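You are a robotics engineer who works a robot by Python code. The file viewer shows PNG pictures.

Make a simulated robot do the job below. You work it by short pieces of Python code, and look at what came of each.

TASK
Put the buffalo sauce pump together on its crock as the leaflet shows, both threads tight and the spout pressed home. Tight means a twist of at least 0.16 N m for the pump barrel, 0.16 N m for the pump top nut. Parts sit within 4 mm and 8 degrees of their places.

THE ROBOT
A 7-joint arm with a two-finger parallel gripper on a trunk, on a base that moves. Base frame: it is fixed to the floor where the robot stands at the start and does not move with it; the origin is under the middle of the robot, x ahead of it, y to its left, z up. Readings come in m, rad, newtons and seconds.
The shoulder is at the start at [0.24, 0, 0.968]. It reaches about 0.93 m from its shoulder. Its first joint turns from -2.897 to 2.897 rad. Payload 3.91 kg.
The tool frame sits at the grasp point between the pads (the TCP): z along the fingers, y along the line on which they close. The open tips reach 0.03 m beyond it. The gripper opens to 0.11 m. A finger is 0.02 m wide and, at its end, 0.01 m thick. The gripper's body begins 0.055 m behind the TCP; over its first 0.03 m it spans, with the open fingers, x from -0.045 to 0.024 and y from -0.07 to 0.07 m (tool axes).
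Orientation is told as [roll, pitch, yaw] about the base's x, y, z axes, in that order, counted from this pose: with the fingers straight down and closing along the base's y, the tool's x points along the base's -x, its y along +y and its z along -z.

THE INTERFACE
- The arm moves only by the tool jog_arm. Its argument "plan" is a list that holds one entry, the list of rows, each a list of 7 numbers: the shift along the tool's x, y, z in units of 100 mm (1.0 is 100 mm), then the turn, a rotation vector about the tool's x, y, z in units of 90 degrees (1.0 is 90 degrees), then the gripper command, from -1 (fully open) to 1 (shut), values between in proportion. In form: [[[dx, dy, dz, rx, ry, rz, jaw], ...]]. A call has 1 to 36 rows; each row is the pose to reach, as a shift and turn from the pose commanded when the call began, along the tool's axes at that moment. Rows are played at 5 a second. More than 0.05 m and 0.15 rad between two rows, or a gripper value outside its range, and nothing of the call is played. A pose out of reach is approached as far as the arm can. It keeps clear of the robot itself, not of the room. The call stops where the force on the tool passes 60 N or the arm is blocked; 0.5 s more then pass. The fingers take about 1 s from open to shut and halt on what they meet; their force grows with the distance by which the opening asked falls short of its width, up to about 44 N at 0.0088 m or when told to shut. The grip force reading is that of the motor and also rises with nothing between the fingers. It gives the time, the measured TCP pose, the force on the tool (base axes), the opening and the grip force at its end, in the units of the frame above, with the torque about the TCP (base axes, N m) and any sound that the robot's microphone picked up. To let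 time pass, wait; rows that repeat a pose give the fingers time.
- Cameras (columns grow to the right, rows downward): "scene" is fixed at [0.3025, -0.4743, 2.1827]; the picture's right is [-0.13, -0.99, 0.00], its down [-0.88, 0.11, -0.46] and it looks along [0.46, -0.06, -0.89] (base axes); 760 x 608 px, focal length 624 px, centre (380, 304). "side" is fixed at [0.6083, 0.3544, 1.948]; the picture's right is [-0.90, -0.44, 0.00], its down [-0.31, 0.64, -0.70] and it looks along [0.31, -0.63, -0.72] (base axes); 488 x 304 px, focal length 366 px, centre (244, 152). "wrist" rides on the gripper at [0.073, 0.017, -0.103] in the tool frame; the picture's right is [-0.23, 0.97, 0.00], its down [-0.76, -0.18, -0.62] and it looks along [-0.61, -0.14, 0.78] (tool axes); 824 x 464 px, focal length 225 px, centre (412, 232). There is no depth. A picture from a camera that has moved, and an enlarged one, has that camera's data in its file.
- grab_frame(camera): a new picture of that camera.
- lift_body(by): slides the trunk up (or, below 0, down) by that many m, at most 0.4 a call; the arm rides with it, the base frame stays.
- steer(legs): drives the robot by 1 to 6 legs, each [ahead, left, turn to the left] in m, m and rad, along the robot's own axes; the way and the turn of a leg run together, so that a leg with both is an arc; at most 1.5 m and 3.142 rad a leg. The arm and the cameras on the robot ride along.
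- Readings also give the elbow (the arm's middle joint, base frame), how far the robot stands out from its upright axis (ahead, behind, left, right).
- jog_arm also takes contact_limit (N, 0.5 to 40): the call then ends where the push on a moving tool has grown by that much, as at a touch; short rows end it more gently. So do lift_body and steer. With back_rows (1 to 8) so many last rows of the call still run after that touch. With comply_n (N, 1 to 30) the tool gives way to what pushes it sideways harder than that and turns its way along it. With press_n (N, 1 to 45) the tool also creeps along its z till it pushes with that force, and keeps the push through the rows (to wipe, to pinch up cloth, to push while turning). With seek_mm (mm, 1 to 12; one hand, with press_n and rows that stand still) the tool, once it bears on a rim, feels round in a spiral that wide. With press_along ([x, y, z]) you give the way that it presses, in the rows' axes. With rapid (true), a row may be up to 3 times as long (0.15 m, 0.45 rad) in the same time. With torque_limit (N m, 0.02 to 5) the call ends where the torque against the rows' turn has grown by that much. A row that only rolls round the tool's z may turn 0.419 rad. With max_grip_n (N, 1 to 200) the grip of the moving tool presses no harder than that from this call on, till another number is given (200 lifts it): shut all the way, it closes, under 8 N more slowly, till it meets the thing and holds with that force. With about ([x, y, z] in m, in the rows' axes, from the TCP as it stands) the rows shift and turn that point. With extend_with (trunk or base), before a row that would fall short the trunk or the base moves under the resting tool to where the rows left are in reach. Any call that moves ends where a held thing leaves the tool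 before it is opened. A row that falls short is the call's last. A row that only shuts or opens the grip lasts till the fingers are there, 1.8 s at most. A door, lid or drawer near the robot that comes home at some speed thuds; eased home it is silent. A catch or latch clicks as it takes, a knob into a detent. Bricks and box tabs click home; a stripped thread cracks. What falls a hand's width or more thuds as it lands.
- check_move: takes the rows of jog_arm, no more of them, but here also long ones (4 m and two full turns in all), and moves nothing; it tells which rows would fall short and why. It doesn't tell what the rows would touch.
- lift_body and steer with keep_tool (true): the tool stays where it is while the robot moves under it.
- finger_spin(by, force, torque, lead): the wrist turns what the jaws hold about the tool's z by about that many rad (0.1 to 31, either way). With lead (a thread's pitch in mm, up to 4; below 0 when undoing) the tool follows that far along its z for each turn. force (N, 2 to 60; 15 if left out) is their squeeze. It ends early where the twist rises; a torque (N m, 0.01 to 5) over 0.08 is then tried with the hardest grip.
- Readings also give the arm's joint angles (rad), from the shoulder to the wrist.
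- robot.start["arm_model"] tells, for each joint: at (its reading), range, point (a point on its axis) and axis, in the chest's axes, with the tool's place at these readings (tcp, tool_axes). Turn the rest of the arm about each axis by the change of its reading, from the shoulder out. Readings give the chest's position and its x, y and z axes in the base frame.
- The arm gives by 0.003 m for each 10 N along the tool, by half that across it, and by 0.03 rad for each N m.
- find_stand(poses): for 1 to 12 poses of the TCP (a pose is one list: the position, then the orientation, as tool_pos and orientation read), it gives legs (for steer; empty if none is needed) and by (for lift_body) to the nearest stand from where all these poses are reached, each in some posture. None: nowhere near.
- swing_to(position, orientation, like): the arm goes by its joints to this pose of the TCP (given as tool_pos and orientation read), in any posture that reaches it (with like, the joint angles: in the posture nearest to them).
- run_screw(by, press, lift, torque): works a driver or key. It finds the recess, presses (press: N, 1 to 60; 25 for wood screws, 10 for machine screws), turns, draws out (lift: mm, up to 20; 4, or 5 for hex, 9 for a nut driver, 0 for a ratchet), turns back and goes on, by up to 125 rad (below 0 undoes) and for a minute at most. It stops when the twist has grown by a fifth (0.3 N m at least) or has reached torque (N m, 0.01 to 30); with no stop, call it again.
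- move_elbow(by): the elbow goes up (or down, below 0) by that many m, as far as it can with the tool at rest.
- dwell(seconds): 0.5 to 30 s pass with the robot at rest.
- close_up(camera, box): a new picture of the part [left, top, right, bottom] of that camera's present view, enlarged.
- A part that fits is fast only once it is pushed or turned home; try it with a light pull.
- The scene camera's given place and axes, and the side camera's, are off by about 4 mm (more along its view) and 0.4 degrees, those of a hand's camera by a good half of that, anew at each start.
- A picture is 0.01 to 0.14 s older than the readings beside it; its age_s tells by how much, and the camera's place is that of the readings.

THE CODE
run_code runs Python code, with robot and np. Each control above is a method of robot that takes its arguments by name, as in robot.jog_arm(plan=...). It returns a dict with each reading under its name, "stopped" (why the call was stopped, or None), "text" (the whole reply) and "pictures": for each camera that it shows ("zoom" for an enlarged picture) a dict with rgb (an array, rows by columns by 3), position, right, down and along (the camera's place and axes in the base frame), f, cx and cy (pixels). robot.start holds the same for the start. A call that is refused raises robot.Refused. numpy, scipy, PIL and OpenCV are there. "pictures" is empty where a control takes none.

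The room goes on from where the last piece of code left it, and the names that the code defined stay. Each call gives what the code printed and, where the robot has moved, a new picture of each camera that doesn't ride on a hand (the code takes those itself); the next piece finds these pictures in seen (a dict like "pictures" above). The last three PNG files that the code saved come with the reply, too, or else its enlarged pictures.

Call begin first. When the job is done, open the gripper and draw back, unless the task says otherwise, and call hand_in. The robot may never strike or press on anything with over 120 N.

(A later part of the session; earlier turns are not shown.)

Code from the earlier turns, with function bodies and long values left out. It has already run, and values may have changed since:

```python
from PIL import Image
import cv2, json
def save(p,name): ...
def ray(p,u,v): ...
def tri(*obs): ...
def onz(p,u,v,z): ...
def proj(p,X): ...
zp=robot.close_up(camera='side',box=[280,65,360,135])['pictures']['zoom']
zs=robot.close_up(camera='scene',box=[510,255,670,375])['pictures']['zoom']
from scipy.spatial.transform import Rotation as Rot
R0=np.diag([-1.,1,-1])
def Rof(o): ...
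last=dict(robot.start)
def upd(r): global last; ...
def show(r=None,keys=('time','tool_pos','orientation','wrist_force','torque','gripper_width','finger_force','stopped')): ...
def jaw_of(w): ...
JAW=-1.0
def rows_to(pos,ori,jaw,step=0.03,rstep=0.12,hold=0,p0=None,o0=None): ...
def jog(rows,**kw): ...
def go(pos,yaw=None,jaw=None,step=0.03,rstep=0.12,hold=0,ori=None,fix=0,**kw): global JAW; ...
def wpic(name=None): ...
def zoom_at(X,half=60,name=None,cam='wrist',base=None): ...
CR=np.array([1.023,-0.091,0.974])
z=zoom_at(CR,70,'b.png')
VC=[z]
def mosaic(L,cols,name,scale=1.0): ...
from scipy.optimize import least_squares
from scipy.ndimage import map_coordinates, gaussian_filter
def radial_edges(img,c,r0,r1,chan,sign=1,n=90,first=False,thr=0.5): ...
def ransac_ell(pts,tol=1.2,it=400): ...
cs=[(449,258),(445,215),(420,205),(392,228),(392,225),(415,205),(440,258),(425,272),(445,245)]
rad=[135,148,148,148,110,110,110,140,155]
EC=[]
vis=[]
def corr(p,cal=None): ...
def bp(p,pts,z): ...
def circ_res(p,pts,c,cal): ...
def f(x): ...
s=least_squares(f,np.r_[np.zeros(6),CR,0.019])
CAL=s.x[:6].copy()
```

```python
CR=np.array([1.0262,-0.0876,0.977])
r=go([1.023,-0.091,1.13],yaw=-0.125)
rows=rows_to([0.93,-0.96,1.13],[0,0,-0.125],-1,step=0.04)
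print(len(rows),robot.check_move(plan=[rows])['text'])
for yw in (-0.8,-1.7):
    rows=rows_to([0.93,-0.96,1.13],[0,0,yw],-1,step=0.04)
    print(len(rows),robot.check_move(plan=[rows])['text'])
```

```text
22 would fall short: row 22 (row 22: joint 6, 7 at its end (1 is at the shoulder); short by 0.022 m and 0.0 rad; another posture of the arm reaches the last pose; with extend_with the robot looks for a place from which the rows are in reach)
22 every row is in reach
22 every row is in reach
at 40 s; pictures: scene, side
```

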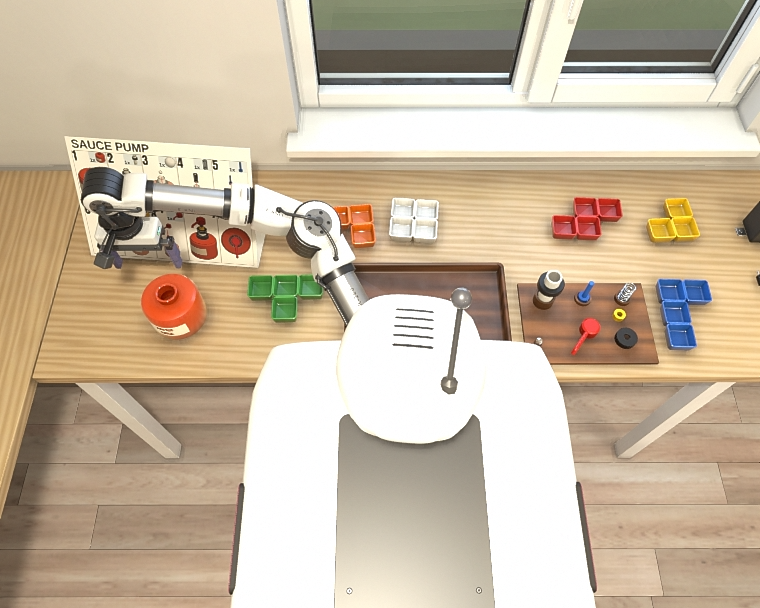

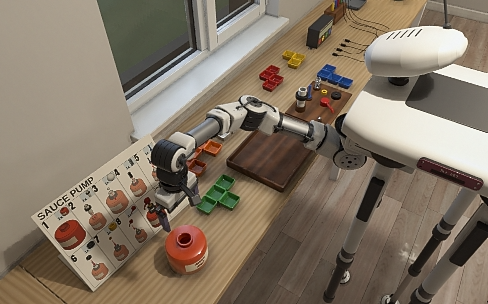

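```python
class C: pass
cmd=C();cmd.p=np.array(last['tool_pos']);cmd.R=Rof([0,0,-0.125]);cmd.n=1
def ori_of(R): return Rot.from_matrix(R@R0.T).as_euler('xyz')
def resync():
    cmd.p=np.array(last['tool_pos']);cmd.R=Rof(last['orientation']);cmd.n=1
def mkrows(wps,jaw,step,rstep,hold):
    rows=[];p=cmd.p.copy();R=cmd.R.copy()
    for pos,Rt in wps:
        pos=np.array(pos,float);Rt=R if Rt is None else Rt
        rv=Rot.from_matrix(R.T@Rt).as_rotvec()
        n=int(max(1,np.ceil(np.linalg.norm(pos-p)/step-1e-6),np.ceil(np.linalg.norm(rv)/rstep-1e-6)))
        for i in range(1,n+1): rows.append((p+(pos-p)*i/n,R@Rot.from_rotvec(rv*i/n).as_matrix()))
        p,R=pos,Rt
    return rows+[rows[-1]]*hold
def rel(rows,jaw):
    return [list(map(float,np.r_[cmd.R.T@(p-cmd.p)*10,Rot.from_matrix(cmd.R.T@R).as_rotvec()/(np.pi/2),jaw])) for p,R in rows]
def Ry(y): return Rof([0,0,y])
def path(wps,jaw=None,step=0.03,rstep=0.12,hold=0,learn=True,check=False,**kw):
    global JAW
    wps=[(p,Ry(y) if isinstance(y,(int,float)) else y) for p,y in wps]
    rows=mkrows(wps,jaw,step,rstep,hold)
    if check:
        t=robot.check_move(plan=[rel(rows[:36],JAW)])['text'];print(t)
        if 'every row' not in t: return None
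    if jaw is not None: JAW=jaw
    while rows:
        ch,rows=rows[:36],rows[36:]
        r=jog(rel(ch,JAW),**kw)
        if r['stopped']:
            print('STOP:',r['stopped']);resync();return r
        cmd.p,cmd.R=ch[-1][0].copy(),ch[-1][1].copy()
    e=np.array(r['tool_pos'])-cmd.p
    if learn:
        cmd.n=min(cmd.n+1,6);cmd.p=cmd.p+e/cmd.n
        er=Rot.from_matrix(Rof(r['orientation'])@cmd.R.T).as_rotvec()
        cmd.R=Rot.from_rotvec(er/cmd.n).as_matrix()@cmd.R
    cmd.e=e
    return r
def mv(pos,yaw=None,**kw): return path([(pos,yaw)],**kw)
def st():
    r=last;print('t',r['time'],'pos',r['tool_pos'],'ori',r['orientation'],'cmd',cmd.p,'F',r['wrist_force'],'T',r['torque'],'w',r['gripper_width'],'g',r['finger_force'], [ (k,v) for k,v in r.items() if 'sound' in k or 'mean' in k or 'hear' in k])
r=path([([1.10,-0.35,1.13],-0.6),([1.10,-0.7,1.13],-1.2),([0.953,-0.955,1.13],-1.695)],step=0.04,check=True,hold=1);print(r['text'])
w=wpic('a.png')
```

```text
every row is in reach
time: 45.0
tool_pos: [0.9503, -0.9552, 1.1276]
orientation: [0.002, 0.0, -1.696]
wrist_force: [0.9, 0.2, -0.3]
torque: [0.01, 0.01, -0.02]
gripper_width: 0.1099
finger_force: 0.1
joint angles: [1.709, 1.913, -1.251, 1.621, -1.197, 1.852, -1.545]
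elbow: [0.6156, -0.8879, 1.22]
joints allow a turn about the tool's z of: [0.349, -1.396]
trunk travel left (down, up): [-0.603, 0.08]
robot x, y, heading: [0.4279, -0.5287, -0.124]
stands out: [0.64, 0.34, 0.34, 0.426]
chest position: [0.5683, -0.5446, 1.088]
chest axes: [[0.9926, -0.1213, -0.0001], [0.1213, 0.9926, -0.0001], [0.0001, 0.0, 1.0]]
at 45 s; pictures: scene, side, a.png
```

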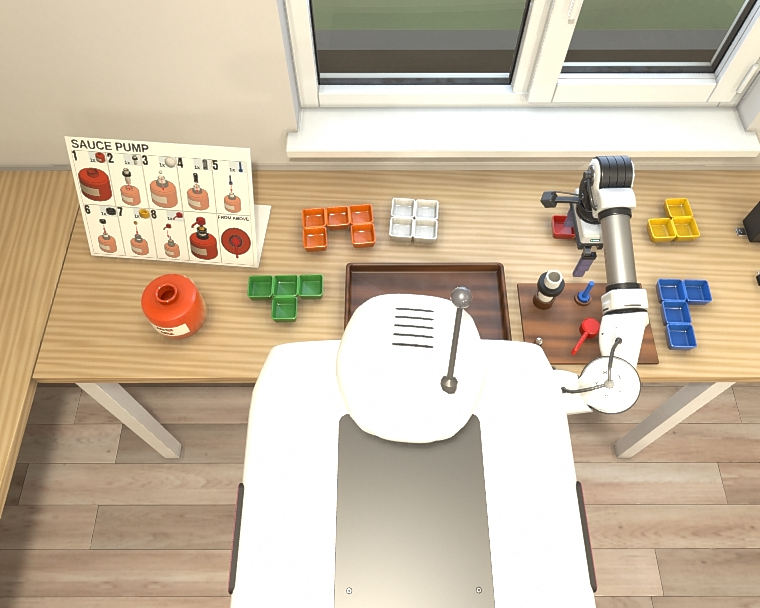

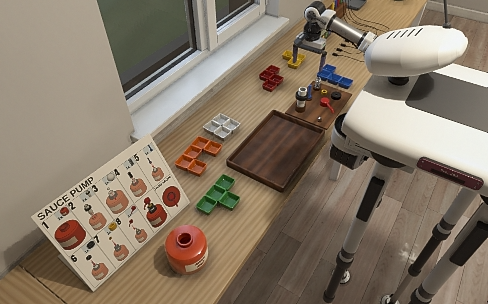

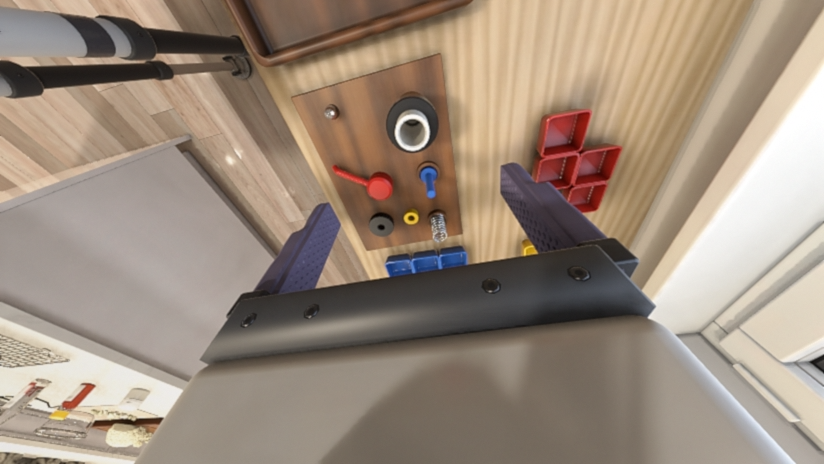

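```python
PT={'barrel':[0.953,-0.953,0.98],'plunger':[0.946,-1.048,0.91],'spring':[0.935,-1.145,0.90],'collar':[0.889,-1.118,0.878],'nut':[0.829,-1.116,0.88],'spout':[0.85,-1.02,0.885],'ball':[0.846,-0.913,0.878]}
V={k:[] for k in PT}
def settle():
    return upd(robot.dwell(seconds=0.5))
def shoot(names,half=69):
    settle()
    b=wpic()
    out=[]
    for k in names:
        z=zoom_at(PT[k],half,base=b);z['cp']=cmd.p.copy();z['cR']=cmd.R.copy();V[k].append(z);out.append(z)
    return out
mv([0.953,-0.955,1.04],-1.695,hold=1);st();A=shoot(['barrel','plunger','ball','spout'])
mv([0.953,-0.88,1.02],-1.695,hold=1);st();A+=shoot(['barrel','ball'])
mosaic(A,2,'a.png',0.9)
```

```text
t 46.1 pos [0.9547, -0.9558, 1.0375] ori [0.002, -0.002, -1.696] cmd [ 0.9536 -0.9553  1.0392] F [-0.1, -0.8, -0.1] T [0.0, -0.03, -0.01] w 0.1099 g 0.0 []
t 47.6 pos [0.9525, -0.8791, 1.0207] ori [0.001, -0.004, -1.695] cmd [ 0.9529 -0.8798  1.0202] F [0.2, -0.6, -0.4] T [0.02, -0.03, -0.01] w 0.1099 g 0.0 []
at 48 s; pictures: scene, side, a.png
```

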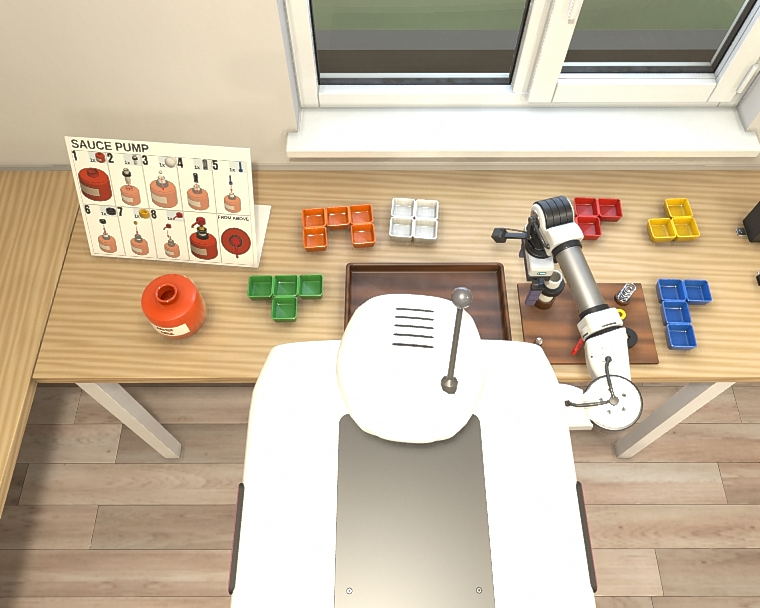

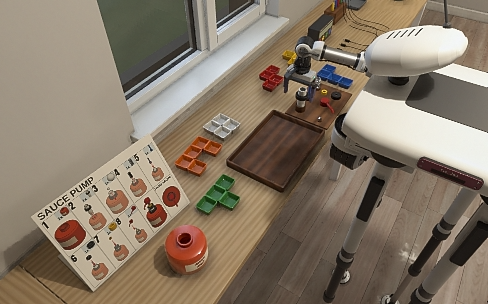

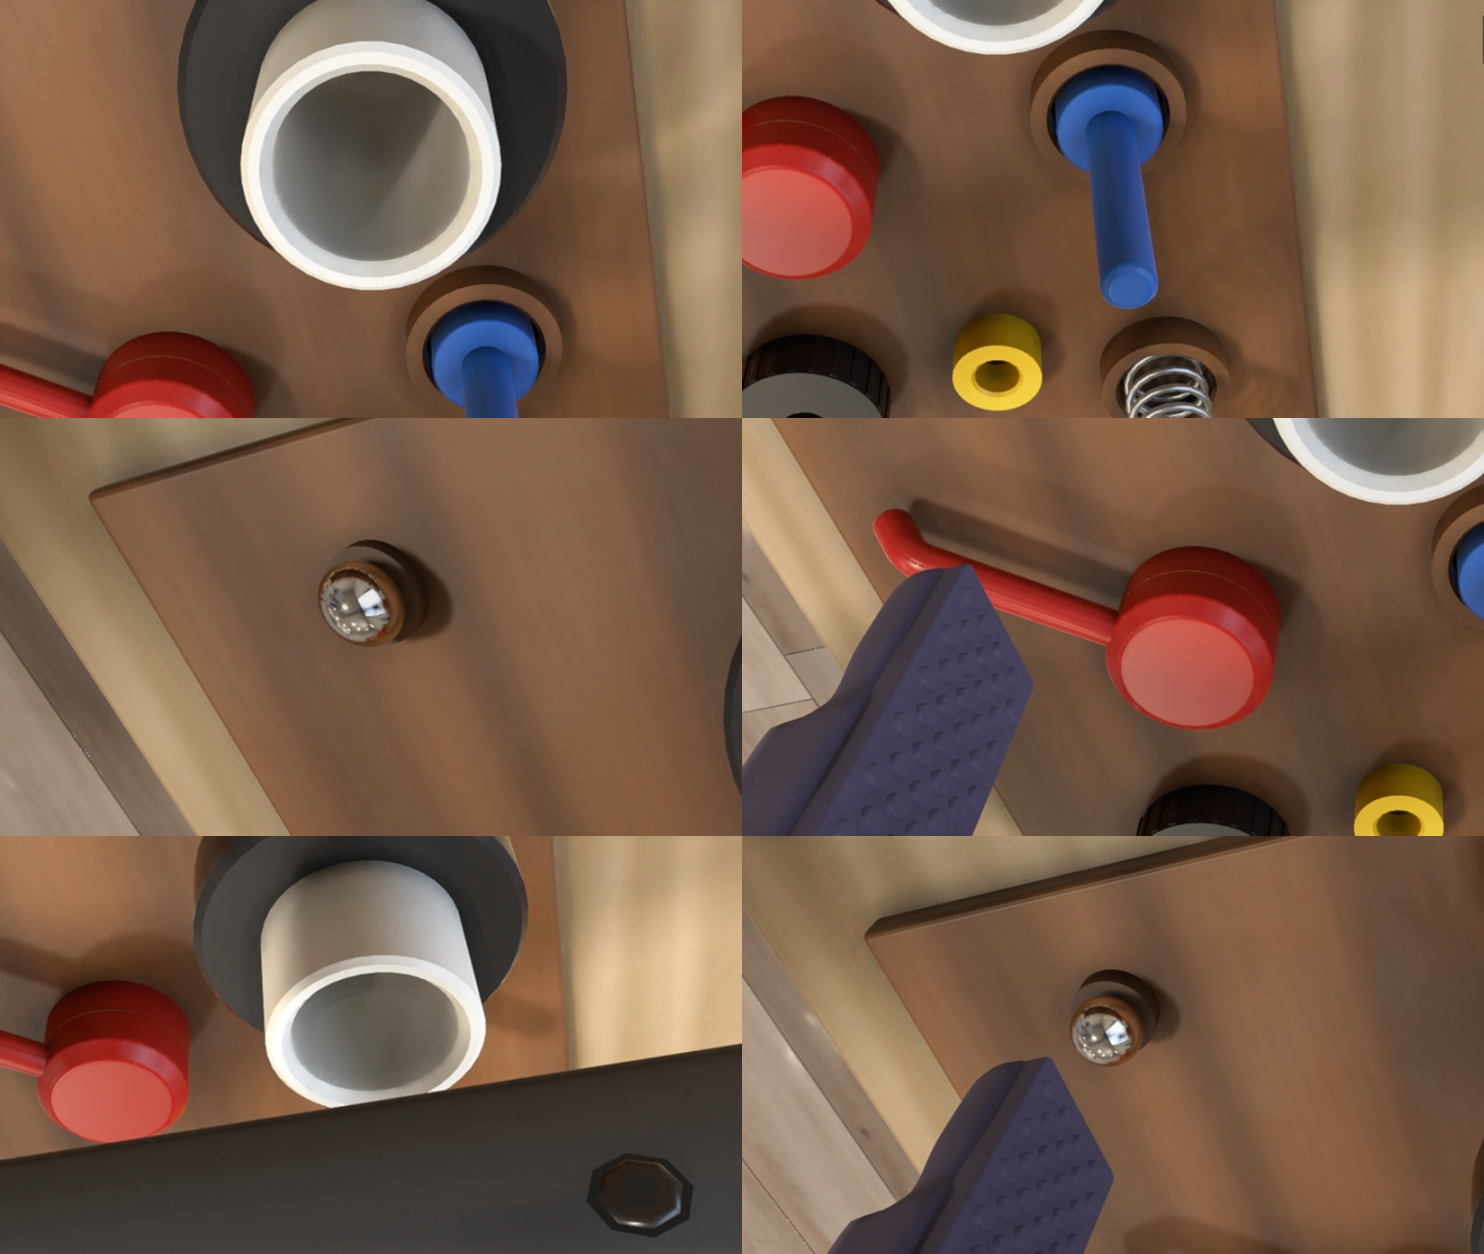

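```python
mv([0.953,-0.88,1.05],-1.695);
mv([0.953,-1.02,1.05],-1.695,hold=1);st();A=shoot(['barrel','plunger','spring','collar','nut','spout','ball'])
r=mv([0.953,-0.955,1.05],-3.2,hold=1,check=True);st();A+=shoot(['barrel','plunger','spout','ball'])
mosaic(A,3,'a.png',0.6)
r=mv([0.90,-1.10,1.03],-3.2,hold=1,check=True);st();B=shoot(['plunger','spring','collar','nut','spout'])
r=mv([0.90,-1.10,1.03],-1.695,hold=1,check=True);st();B+=shoot(['plunger','spring','collar','nut','spout'])
mosaic(B,3,'b.png',0.6)
```

```text
t 50.3 pos [0.9552, -1.02, 1.0478] ori [-0.001, 0.004, -1.695] cmd [ 0.9534 -1.02    1.0496] F [-0.9, 0.0, 0.3] T [0.05, 0.02, 0.02] w 0.1099 g 0.1 []
every row is in reach
t 53.7 pos [0.9524, -0.9544, 1.0491] ori [-0.002, -0.006, 3.082] cmd [ 0.9529 -0.9549  1.0498] F [0.9, 0.5, -0.4] T [-0.01, 0.0, -0.02] w 0.1099 g 0.1 []
every row is in reach
t 56.0 pos [0.8985, -1.1002, 1.0297] ori [-0.003, -0.005, 3.083] cmd [ 0.8998 -1.1     1.0299] F [0.3, -0.8, -0.4] T [0.0, -0.02, 0.03] w 0.1099 g 0.0 []
every row is in reach
t 59.7 pos [0.9017, -1.0996, 1.0295] ori [0.003, -0.003, -1.696] cmd [ 0.9003 -1.0999  1.0299] F [0.4, 0.1, 0.3] T [0.0, 0.03, -0.04] w 0.1099 g 0.1 []
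at 60 s; pictures: scene, side, a.png, b.png
```

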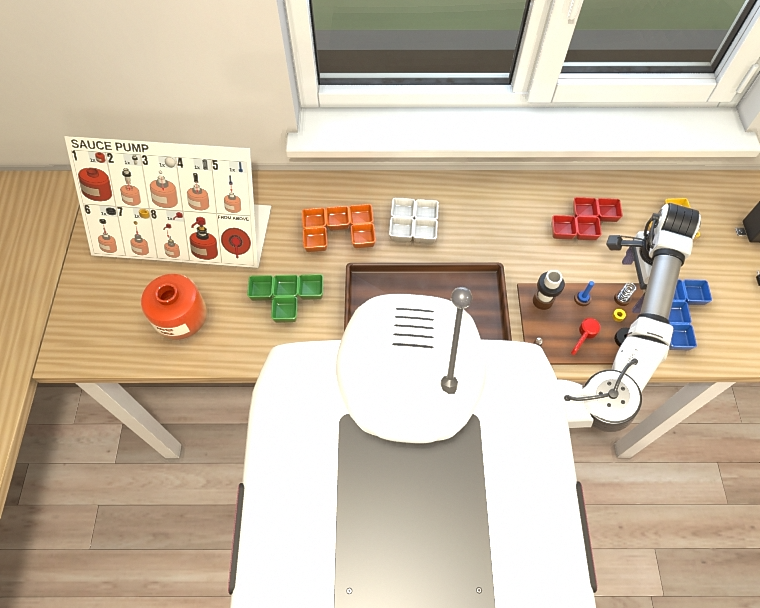

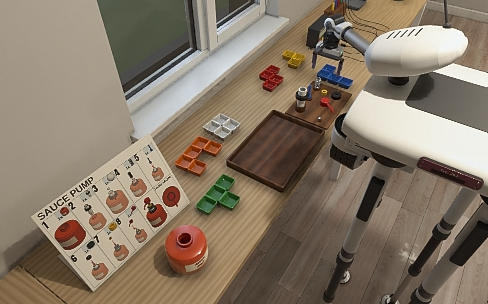

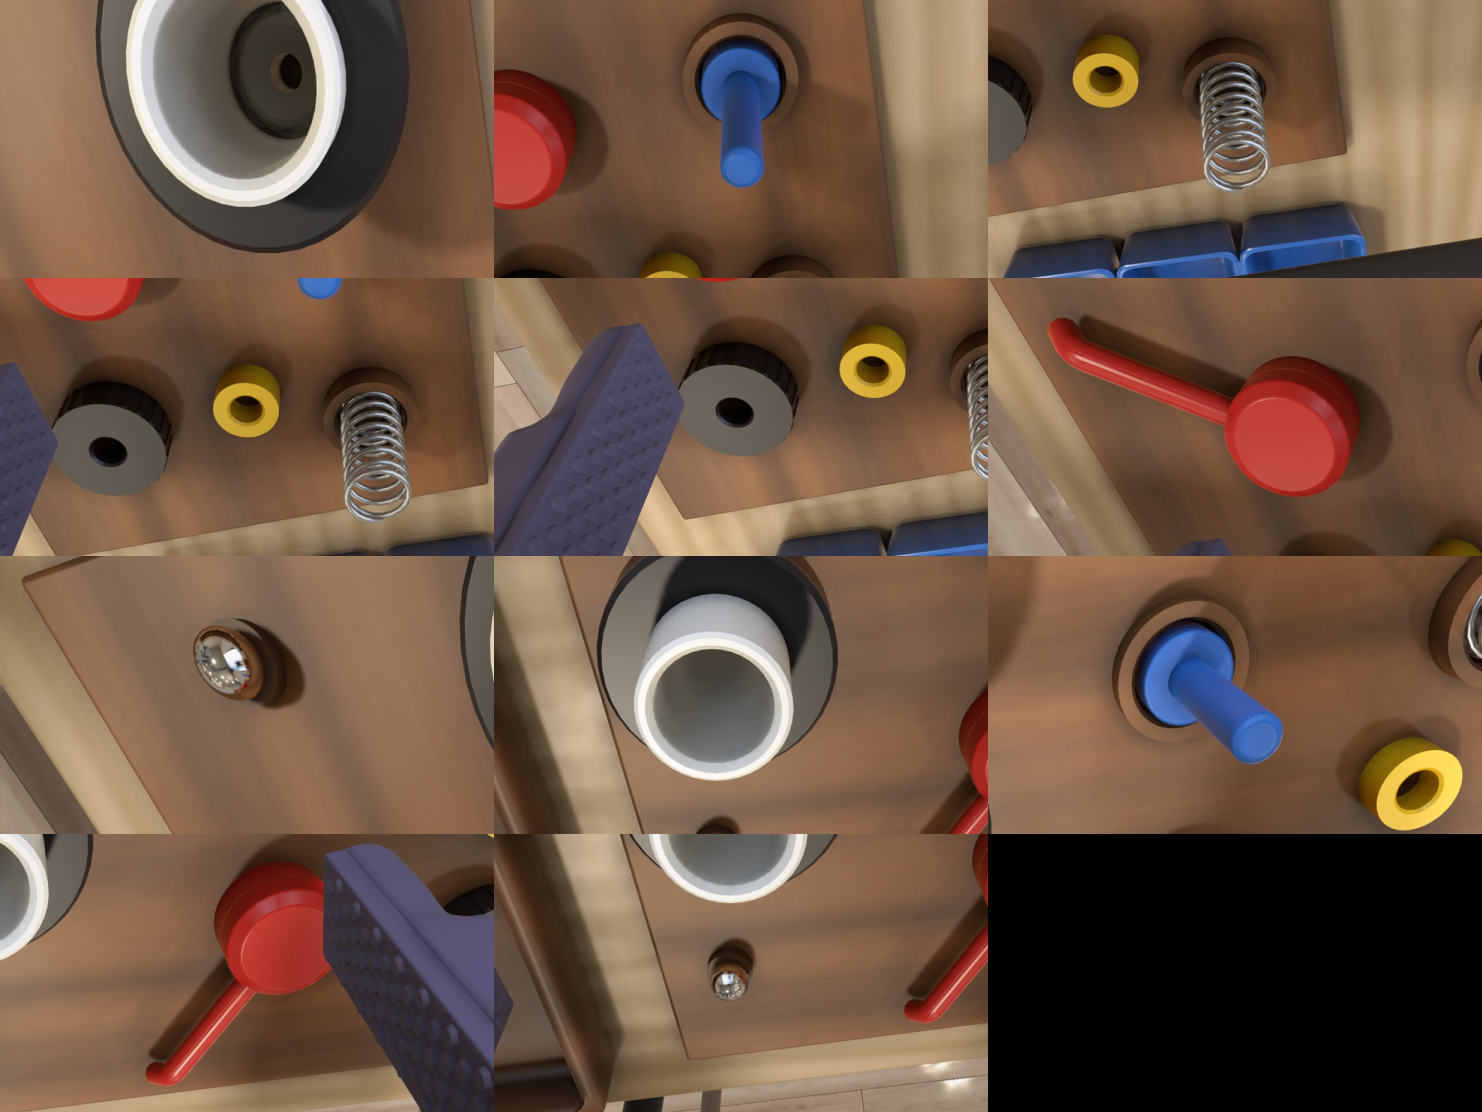

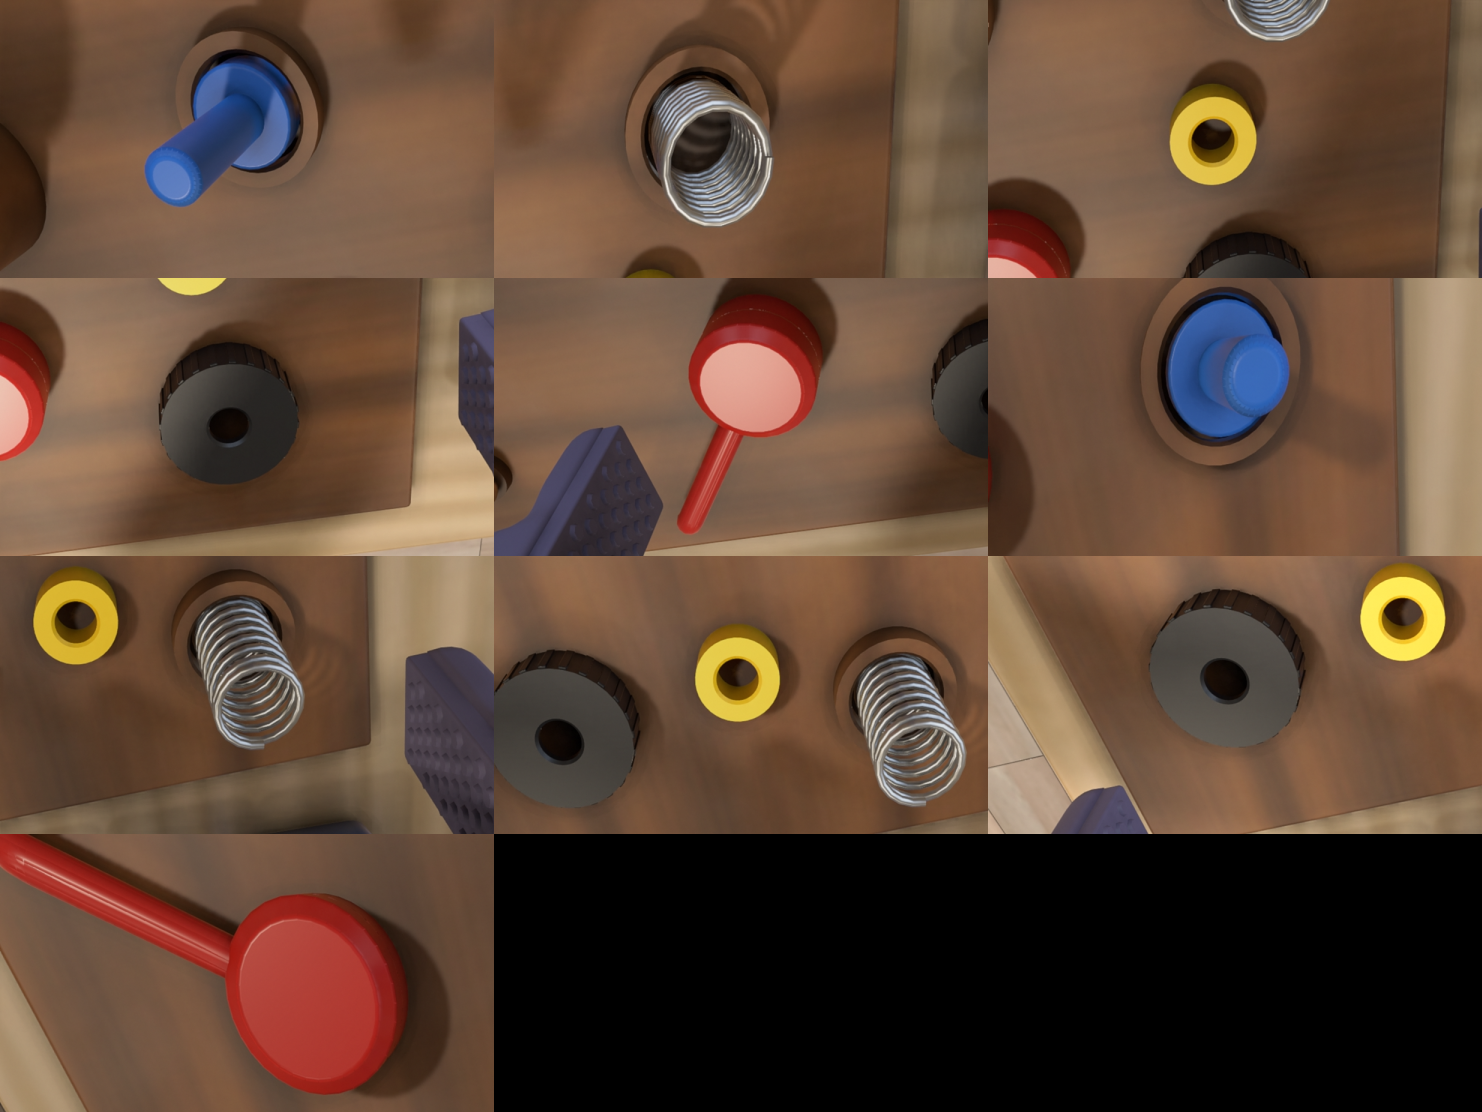

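```python
CL={'barrel':{0:(371/.9,166/.9),1:(375/.9,195/.9),2:(236/.6,72/.6),3:(220/.6,150/.6)},
'plunger':{0:(387/.9,288/.9),1:(248/.6,166/.6),2:(270/.6,184/.6),3:(171/.6,181/.6),4:(271/.6,97/.6)},
'spring':{0:(249/.6,160/.6),1:(224/.6,168/.6),2:(259/.6,152/.6)},
'collar':{0:(246/.6,131/.6),1:(225/.6,141/.6),2:(244/.6,123/.6)},
'nut':{0:(240/.6,134/.6),1:(228/.6,148/.6),2:(237/.6,124/.6)},
'spout':{0:(445/.9,260/.9),1:(299/.6,163/.6),3:(257/.6,109/.6),4:(310/.6,163/.6)},
'ball':{0:(358/.9,186/.9),1:(363/.9,195/.9),2:(224/.6,105/.6),3:(236/.6,146/.6)}}
TOP={}
for k,d in CL.items():
    TOP[k],e=tri(*[(corr(V[k][i]),*uv) for i,uv in d.items()]);print(k,TOP[k],e)
allp=VC+[V[k][i] for k,i in [('barrel',0),('barrel',1),('barrel',2),('barrel',3),('nut',1),('nut',2)]]
a=np.array([Rof(p['to']).T@(p['position']-p['tp']) for p in allp]);print(a.mean(0),a.std(0))
for p in allp[9:]: print(p['cR'].T@(p['position']-p['cp']), p['tp']-p['cp'])
print(onz(corr(V['ball'][0]),92/.9,78/.9,0.865))
print(tri((corr(V['ball'][0]),92/.9,78/.9),(corr(V['ball'][1]),124/.9,102/.9),(corr(V['ball'][2]),23/.6,23/.6),(corr(V['ball'][3]),195/.6,225/.6)))
print(robot.start['arm_model']['tcp'], robot.start['text'][:100])
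```

```text
barrel [ 0.9552 -0.9445  0.9843] [0.0005, 0.0006, 0.0019, 0.0018]
plunger [ 0.9483 -1.0398  0.9482] [0.0005, 0.0013, 0.002, 0.0009, 0.0012]
spring [ 0.9358 -1.1365  0.9233] [0.0004, 0.0003, 0.0006]
collar [ 0.8907 -1.1113  0.8798] [0.0008, 0.0009, 0.0005]
nut [ 0.8296 -1.1083  0.8835] [0.0009, 0.0011, 0.0006]
spout [ 0.8661 -1.0303  0.8973] [0.0021, 0.0015, 0.0017, 0.0017]
ball [ 0.8479 -0.9063  0.8824] [0.0006, 0.0004, 0.0023, 0.0018]
[ 0.0732  0.0165 -0.1026] [0.0009 0.001  0.0008]
[ 0.0727  0.018  -0.1002] [ 0.0012 -0.0006 -0.0016]
[ 0.073   0.0164 -0.1023] [-0.0004  0.0005  0.0002]
[ 0.0723  0.017  -0.1012] [ 0.0019  0.     -0.0018]
[ 0.0736  0.0175 -0.1012] [-0.0002  0.0004 -0.0009]
[ 0.0741  0.0158 -0.1013] [-0.0012 -0.0002 -0.0003]
[ 0.0742  0.0162 -0.1013] [ 0.0014  0.0002 -0.0003]
[ 0.8016 -0.8719  0.865 ]
(array([ 0.8043, -0.8717,  0.8709]), [0.0011, 0.0007, 0.0018, 0.0016])
[0.358, 0.2457, 0.1791] time: 0.0
tool_pos: [0.4989, 0.2459, 1.1476]
orientation: [0.001, -0.002, 0.001]
wrist_force: [-0.1,
at 60 s; pictures: none, as the robot has not moved
```

```python
def grip(w=None,jaw=None,n=1,**kw):
    global JAW
    JAW=jaw_of(w) if jaw is None else jaw
    return jog([[0,0,0,0,0,0,JAW]]*n,**kw)
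Wn=robot.start['pictures'].get('wrist')
allp=VC+[v for k in V for v in V[k]]
Ms=[Rof(p['to']).T@np.c_[p['right'],p['down'],p['along']] for p in allp]
Mn=Rot.from_matrix(np.array(Ms)).mean().as_matrix()
pn=np.array([0.073,0.0168,-0.1026])
print(Mn)
def toolcam(p,cal=None):
    q=dict(p);q['position']=pn.copy();q['right'],q['down'],q['along']=Mn.T
    return corr(q,cal)
def zoom_tool(X,half=69,name=None):
    b=dict(rgb=np.zeros((464,824,3)),f=224.7,cx=412.,cy=232.)
    z=zoom_at(X,half,name,base=toolcam(b));z['cp']=cmd.p.copy();z['cR']=cmd.R.copy();z['w']=last['gripper_width'];return z
F=[]
for wd in (0.05,0.02):
    grip(wd,n=3);settle();st()
    F.append(zoom_tool([0,0,0.015],69))
vis=[]
for z in F:
    im=z['rgb'].copy();q=toolcam(z)
    for sx in (-.01,.01):
        for sy in (-1,1):
            a=proj(q,[sx,sy*z['w']/2,0.03]);b=proj(q,[sx,sy*z['w']/2,-0.01])
            cv2.circle(im,tuple(np.int32(a)),3,(0,255,0),-1);cv2.circle(im,tuple(np.int32(b)),3,(255,255,0),-1)
    vis.append(im)
mosaic(vis,1,'a.png',1.0)
```

```text
[[-0.2276 -0.7619 -0.6064]
 [ 0.9738 -0.1786 -0.1411]
 [-0.0009 -0.6226  0.7825]]
t 62.3 pos [0.9017, -1.0997, 1.0296] ori [0.003, -0.003, -1.698] cmd [ 0.9003 -1.0999  1.0299] F [-1.3, -0.1, 0.4] T [-0.03, 0.0, 0.0] w 0.0504 g 0.0 [('mean force', [0.01, 0.27, -0.24])]
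t 64.2 pos [0.9017, -1.0997, 1.0296] ori [0.003, -0.003, -1.698] cmd [ 0.9003 -1.0999  1.0299] F [-0.6, -0.1, 0.6] T [0.01, -0.02, 0.0] w 0.0201 g 0.1 [('mean force', [-0.14, -0.1, 0.01])]
at 64 s; pictures: scene, side, a.png
```

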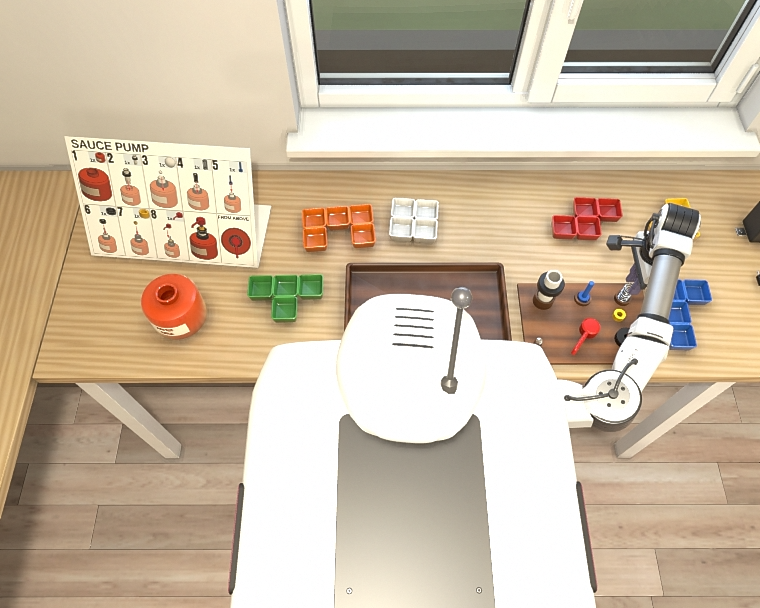

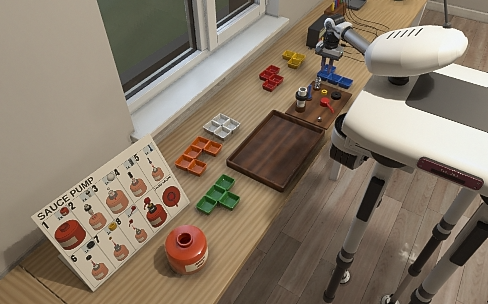

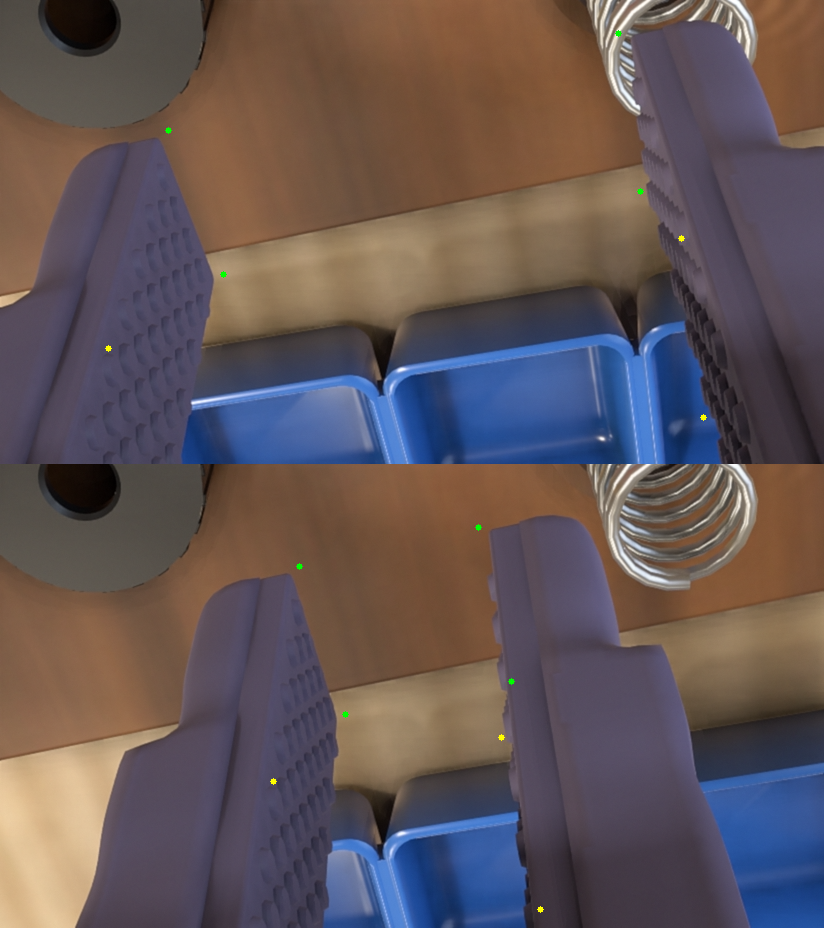

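```python
def wcam(z,cal=None,p=None,R=None):
    p=z['cp'] if p is None else p;R=z['cR'] if R is None else R
    q=toolcam(z,cal)
    q['position']=p+R@q['position']
    for k in('right','down','along'): q[k]=R@q[k]
    return q
def projN(p,X):
    d=np.atleast_2d(X)-p['position'];zz=d@p['along']
    return np.c_[p['cx']+p['f']*(d@p['right'])/zz,p['cy']+p['f']*(d@p['down'])/zz]
def cpts(c,r,n=120,a0=0,a1=2*np.pi):
    a=np.linspace(a0,a1,n,endpoint=False);return np.array(c)[:3]+r*np.c_[np.cos(a),np.sin(a),0*a]
def draw(q,circs,im=None,col=(0,255,0)):
    im=q['rgb'].copy() if im is None else im
    for c,r in circs:
        for u,v in projN(q,cpts(c,r,60)): cv2.circle(im,(int(round(u-.5)),int(round(v-.5))),1,col,-1)
    return im
def edges_near(q,c,r,win=10,n=120,chan=None,sign=0,a0=0,a1=2*np.pi):
    I=gaussian_filter(q['rgb'].astype(float),(1,1,0))
    if chan is not None: I=chan(I)[...,None]
    U=projN(q,cpts(c,r,n,a0,a1));U2=projN(q,cpts(c,r*1.01,n,a0,a1));N=U2-U;N/=np.linalg.norm(N,axis=1)[:,None]
    ts=np.arange(-win,win+.01,.25);out=[]
    for u,nn in zip(U,N):
        P=u-0.5+ts[:,None]*nn
        if P.min()<1 or P[:,0].max()>I.shape[1]-2 or P[:,1].max()>I.shape[0]-2: continue
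        v=np.stack([map_coordinates(I[...,k],[P[:,1],P[:,0]],order=1) for k in range(I.shape[2])],1)
        g=np.gradient(v,axis=0);d=np.linalg.norm(g,axis=1) if sign==0 else sign*g.sum(1)
        i=np.argmax(d)
        if 0<i<len(d)-1: out.append(P[i]+0.5)
    return np.array(out)
def fitc(q,c,r,free='xy',wins=(14,6,3),**kw):
    x=np.r_[np.array(c,float)[:3],r];idx=['xyzr'.index(k) for k in free]
    for w_ in wins:
        E=edges_near(q,x[:3],x[3],w_,**kw)
        def res(y):
            xx=x.copy();xx[idx]=y;X=bp(q,E,xx[2]);return (np.linalg.norm(X[:,:2]-xx[:2],axis=1)-xx[3])*1000
        s=least_squares(res,x[idx],loss='cauchy',f_scale=0.12,x_scale=0.001);x[idx]=s.x
    inl=np.abs(s.fun)<0.2
    return x,E[inl],inl.sum()
def zoomw(X,half=69,name=None):
    z=zoom_tool(cmd.R.T@(np.array(X)[:3]-cmd.p),half,name);return wcam(z)
mv([0.90,-1.10,1.06],-1.695,jaw=-1)
mv([0.9552,-0.9445,1.06],-1.695)
BV=[]
for yw,zz in[(-1.695,1.0),(-2.9,1.0),(-0.9,1.0)]:
    mv([0.9552,-0.9445,zz],yw,hold=2,step=0.02);st()
    BV.append(zoomw([0.9552,-0.9445,0.97],95))
vis=[]
for q in BV:
    x,E,n=fitc(q,TOP['barrel'],0.0175,'xyr',wins=(25,8,3),sign=-1,chan=lambda I:I.min(2));print(x,n)
    vis.append(draw(q,[(x,x[3])]))
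mosaic(vis,2,'a.png')
```

```text
t 68.5 pos [0.9556, -0.9444, 1.0004] ori [0.001, 0.004, -1.693] cmd [ 0.9553 -0.9445  1.0001] F [-1.0, 0.4, 1.3] T [-0.02, 0.04, 0.01] w 0.11 g 0.1 [('mean force', [0.4, -0.24, -0.48])]
t 71.2 pos [0.9552, -0.9438, 0.9998] ori [-0.001, 0.004, -2.905] cmd [ 0.9552 -0.9444  1.    ] F [0.2, 0.0, 0.3] T [-0.02, 0.02, 0.0] w 0.11 g 0.1 [('mean force', [0.32, 0.01, -0.07])]
t 75.1 pos [0.9545, -0.9442, 0.9996] ori [0.005, 0.004, -0.899] cmd [ 0.9551 -0.9445  0.9999] F [0.1, -0.7, 0.1] T [-0.02, 0.0, 0.0] w 0.11 g 0.1 [('mean force', [-0.22, -0.47, 0.24])]
[ 0.9547 -0.9461  0.9843  0.0179] 115
[ 0.9547 -0.9454  0.9843  0.0178] 120
[ 0.9544 -0.9462  0.9843  0.018 ] 118
at 75 s; pictures: scene, side, a.png
```

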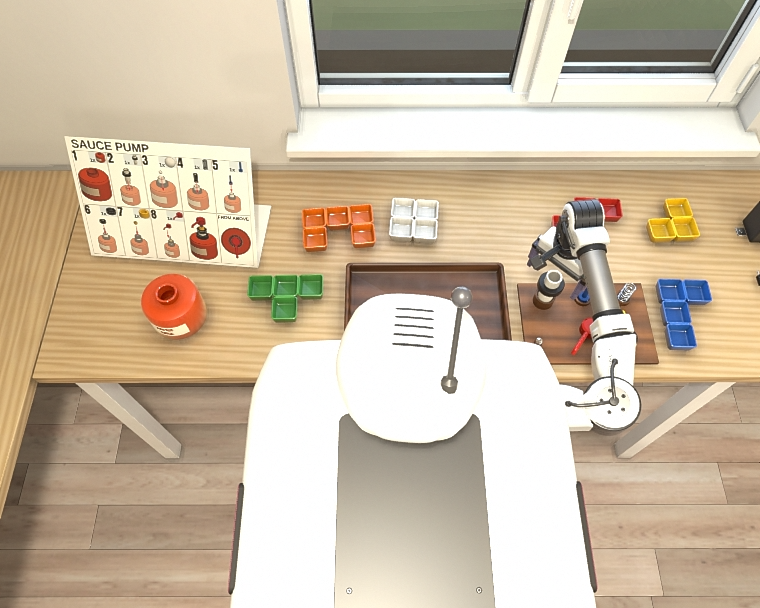

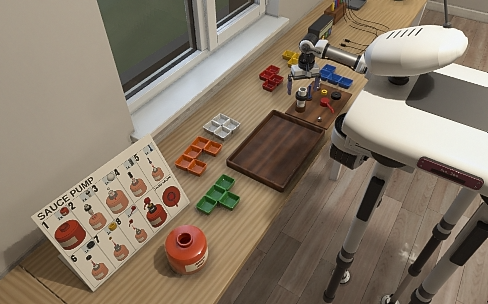

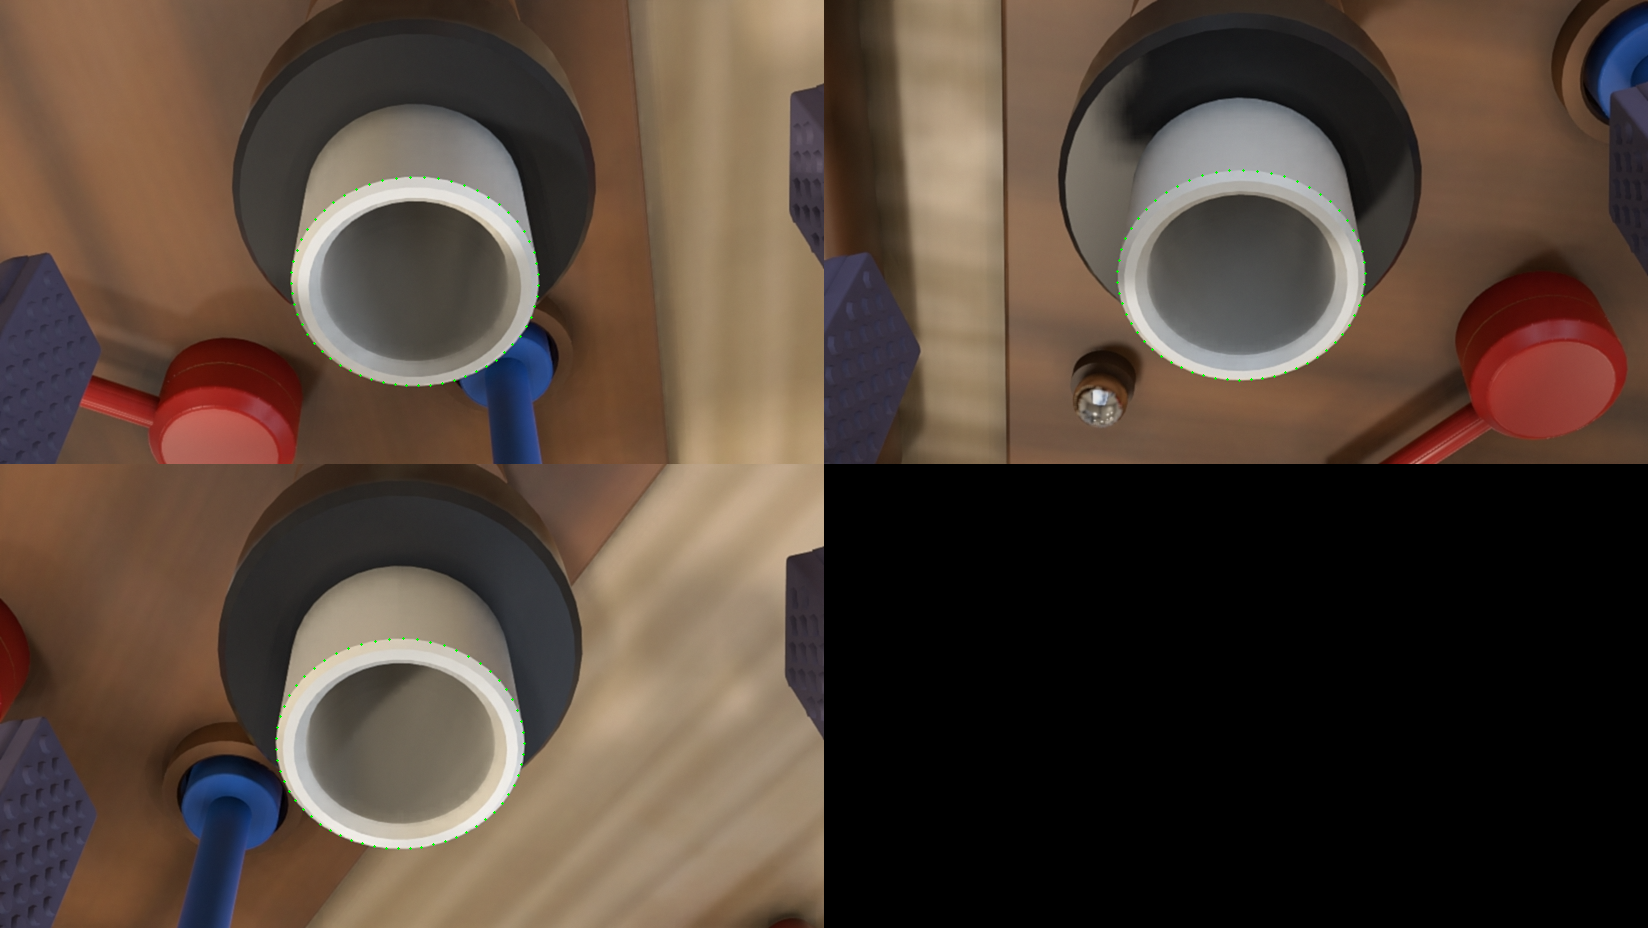

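```python
def z_for(q,uv,c,r,z0):
    s=least_squares(lambda z:np.linalg.norm(bp(q,np.array([uv],float),z[0])[0,:2]-np.array(c)[:2])-r,[z0],x_scale=0.001,xtol=1e-12,ftol=1e-12,gtol=1e-14);return s.x[0]
q=BV[0];c=[0.9547,-0.9461]
zt=z_for(q,(412,104),c,0.0179,0.96);print('cap top',zt)
for uv in [(233,182),(596,182),(412,18),(412,33)]: print(uv,np.linalg.norm(bp(q,np.array([uv],float),zt-0.001)[0,:2]-c))
print('bore',np.linalg.norm(bp(q,np.array([[322,280],[507,275],[309,282],[521,277]],float),0.9843)[:,:2]-c,axis=1))
zz=robot.close_up(camera='scene',box=[525,262,585,314])['pictures']['zoom']
# scene camera overlay, with its offset taken from the barrel's top
B=np.array([0.9546,-0.9459,0.9843])
o=proj(zs,B)-np.array([210,121]);print(o)
z2=dict(zs);z2['cx']=zs['cx']-o[0];z2['cy']=zs['cy']-o[1]
im=draw(z2,[(B,0.018),(np.r_[B[:2],zt],0.029),(np.r_[B[:2],zt-0.018],0.029),(np.r_[B[:2],0.871],0.025),(np.r_[B[:2],0.901],0.025)])
o=proj(zp,B)-np.array([169,105]);z3=dict(zp);z3['cx']=zp['cx']-o[0];z3['cy']=zp['cy']-o[1]
im2=draw(z3,[(B,0.018),(np.r_[B[:2],zt],0.029),(np.r_[B[:2],zt-0.018],0.029),(np.r_[B[:2],0.871],0.025),(np.r_[B[:2],0.901],0.025)])
mosaic([cv2.resize(im[70:300,80:300],None,fx=3,fy=3),cv2.resize(im2[80:220,110:220],None,fx=5,fy=5)],2,'a.png')
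```

```text
cap top 0.9595551637085652
(233, 182) 0.029835288828410574
(596, 182) 0.03009650478997886
(412, 18) 0.030612723270051146
(412, 33) 0.028426085277606344
bore [0.0135 0.0135 0.0154 0.0154]
[ -9.7222 -18.2923]
at 75 s; pictures: a.png
```

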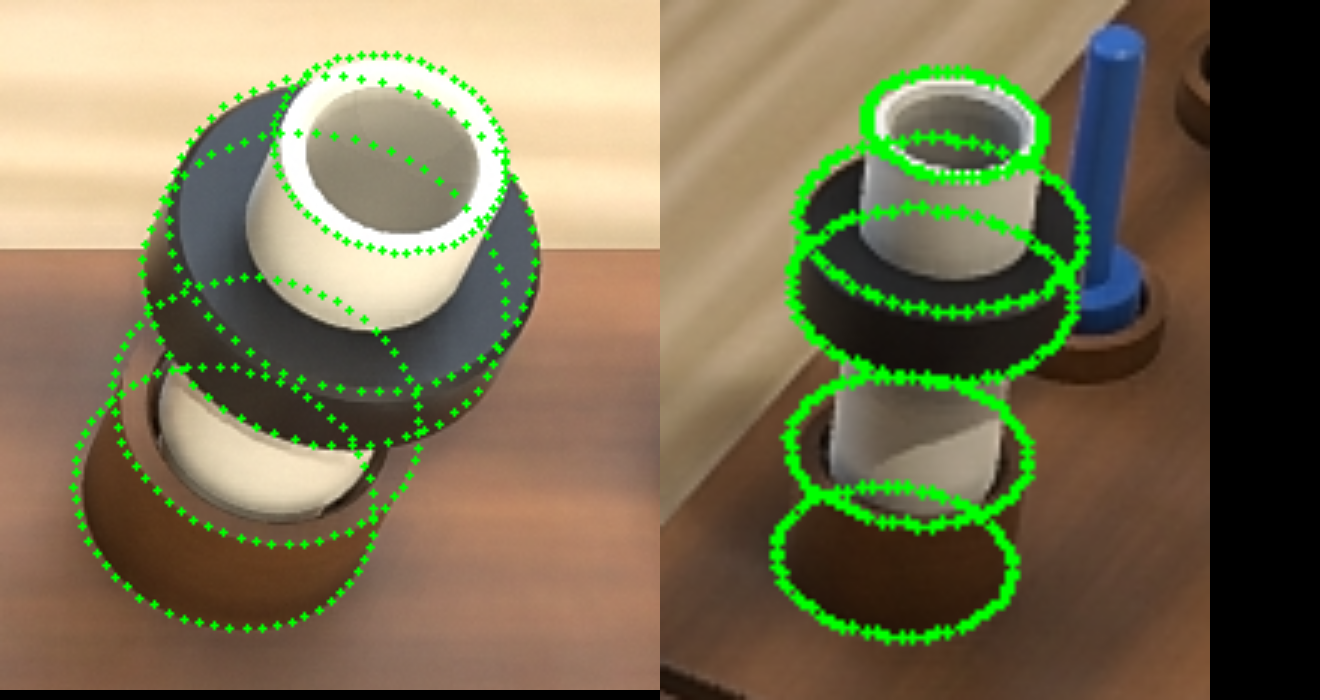

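```python
mv([0.9546,-0.9459,1.0],-1.695,jaw=jaw_of(0.08),hold=1)
mv([0.9546,-0.9459,0.974],-1.695,hold=2,step=0.01,contact_limit=6);st()
q=zoomw([0.9546,-0.9459,0.972],110)
x,E,n=fitc(q,B,0.0179,'xy',wins=(15,8,3),sign=-1,chan=lambda I:I.min(2));print(x,n, 'tool',cmd.R.T@(x[:3]-cmd.p))
x2,E,n=fitc(q,B,0.0179,'xyz',wins=(15,8,3),sign=-1,chan=lambda I:I.min(2));print(x2,n, 'tool',cmd.R.T@(x2[:3]-cmd.p))
mosaic([draw(q,[(x,x[3]),(np.r_[x[:2],0.9585],0.03)])],1,'a.png')
```

```text
t 78.4 pos [0.9547, -0.9452, 0.9741] ori [0.0, 0.001, -1.694] cmd [ 0.9546 -0.9458  0.974 ] F [-0.5, 0.5, 0.1] T [0.01, 0.01, 0.01] w 0.0797 g 0.1 [('mean force', [0.07, 0.23, -0.39])]
[ 0.9546 -0.9467  0.9843  0.0179] 114 tool [-0.0009  0.0001 -0.0103]
[ 0.9546 -0.9466  0.9844  0.0179] 115 tool [-0.0008  0.0001 -0.0104]
at 78 s; pictures: scene, side, a.png
```

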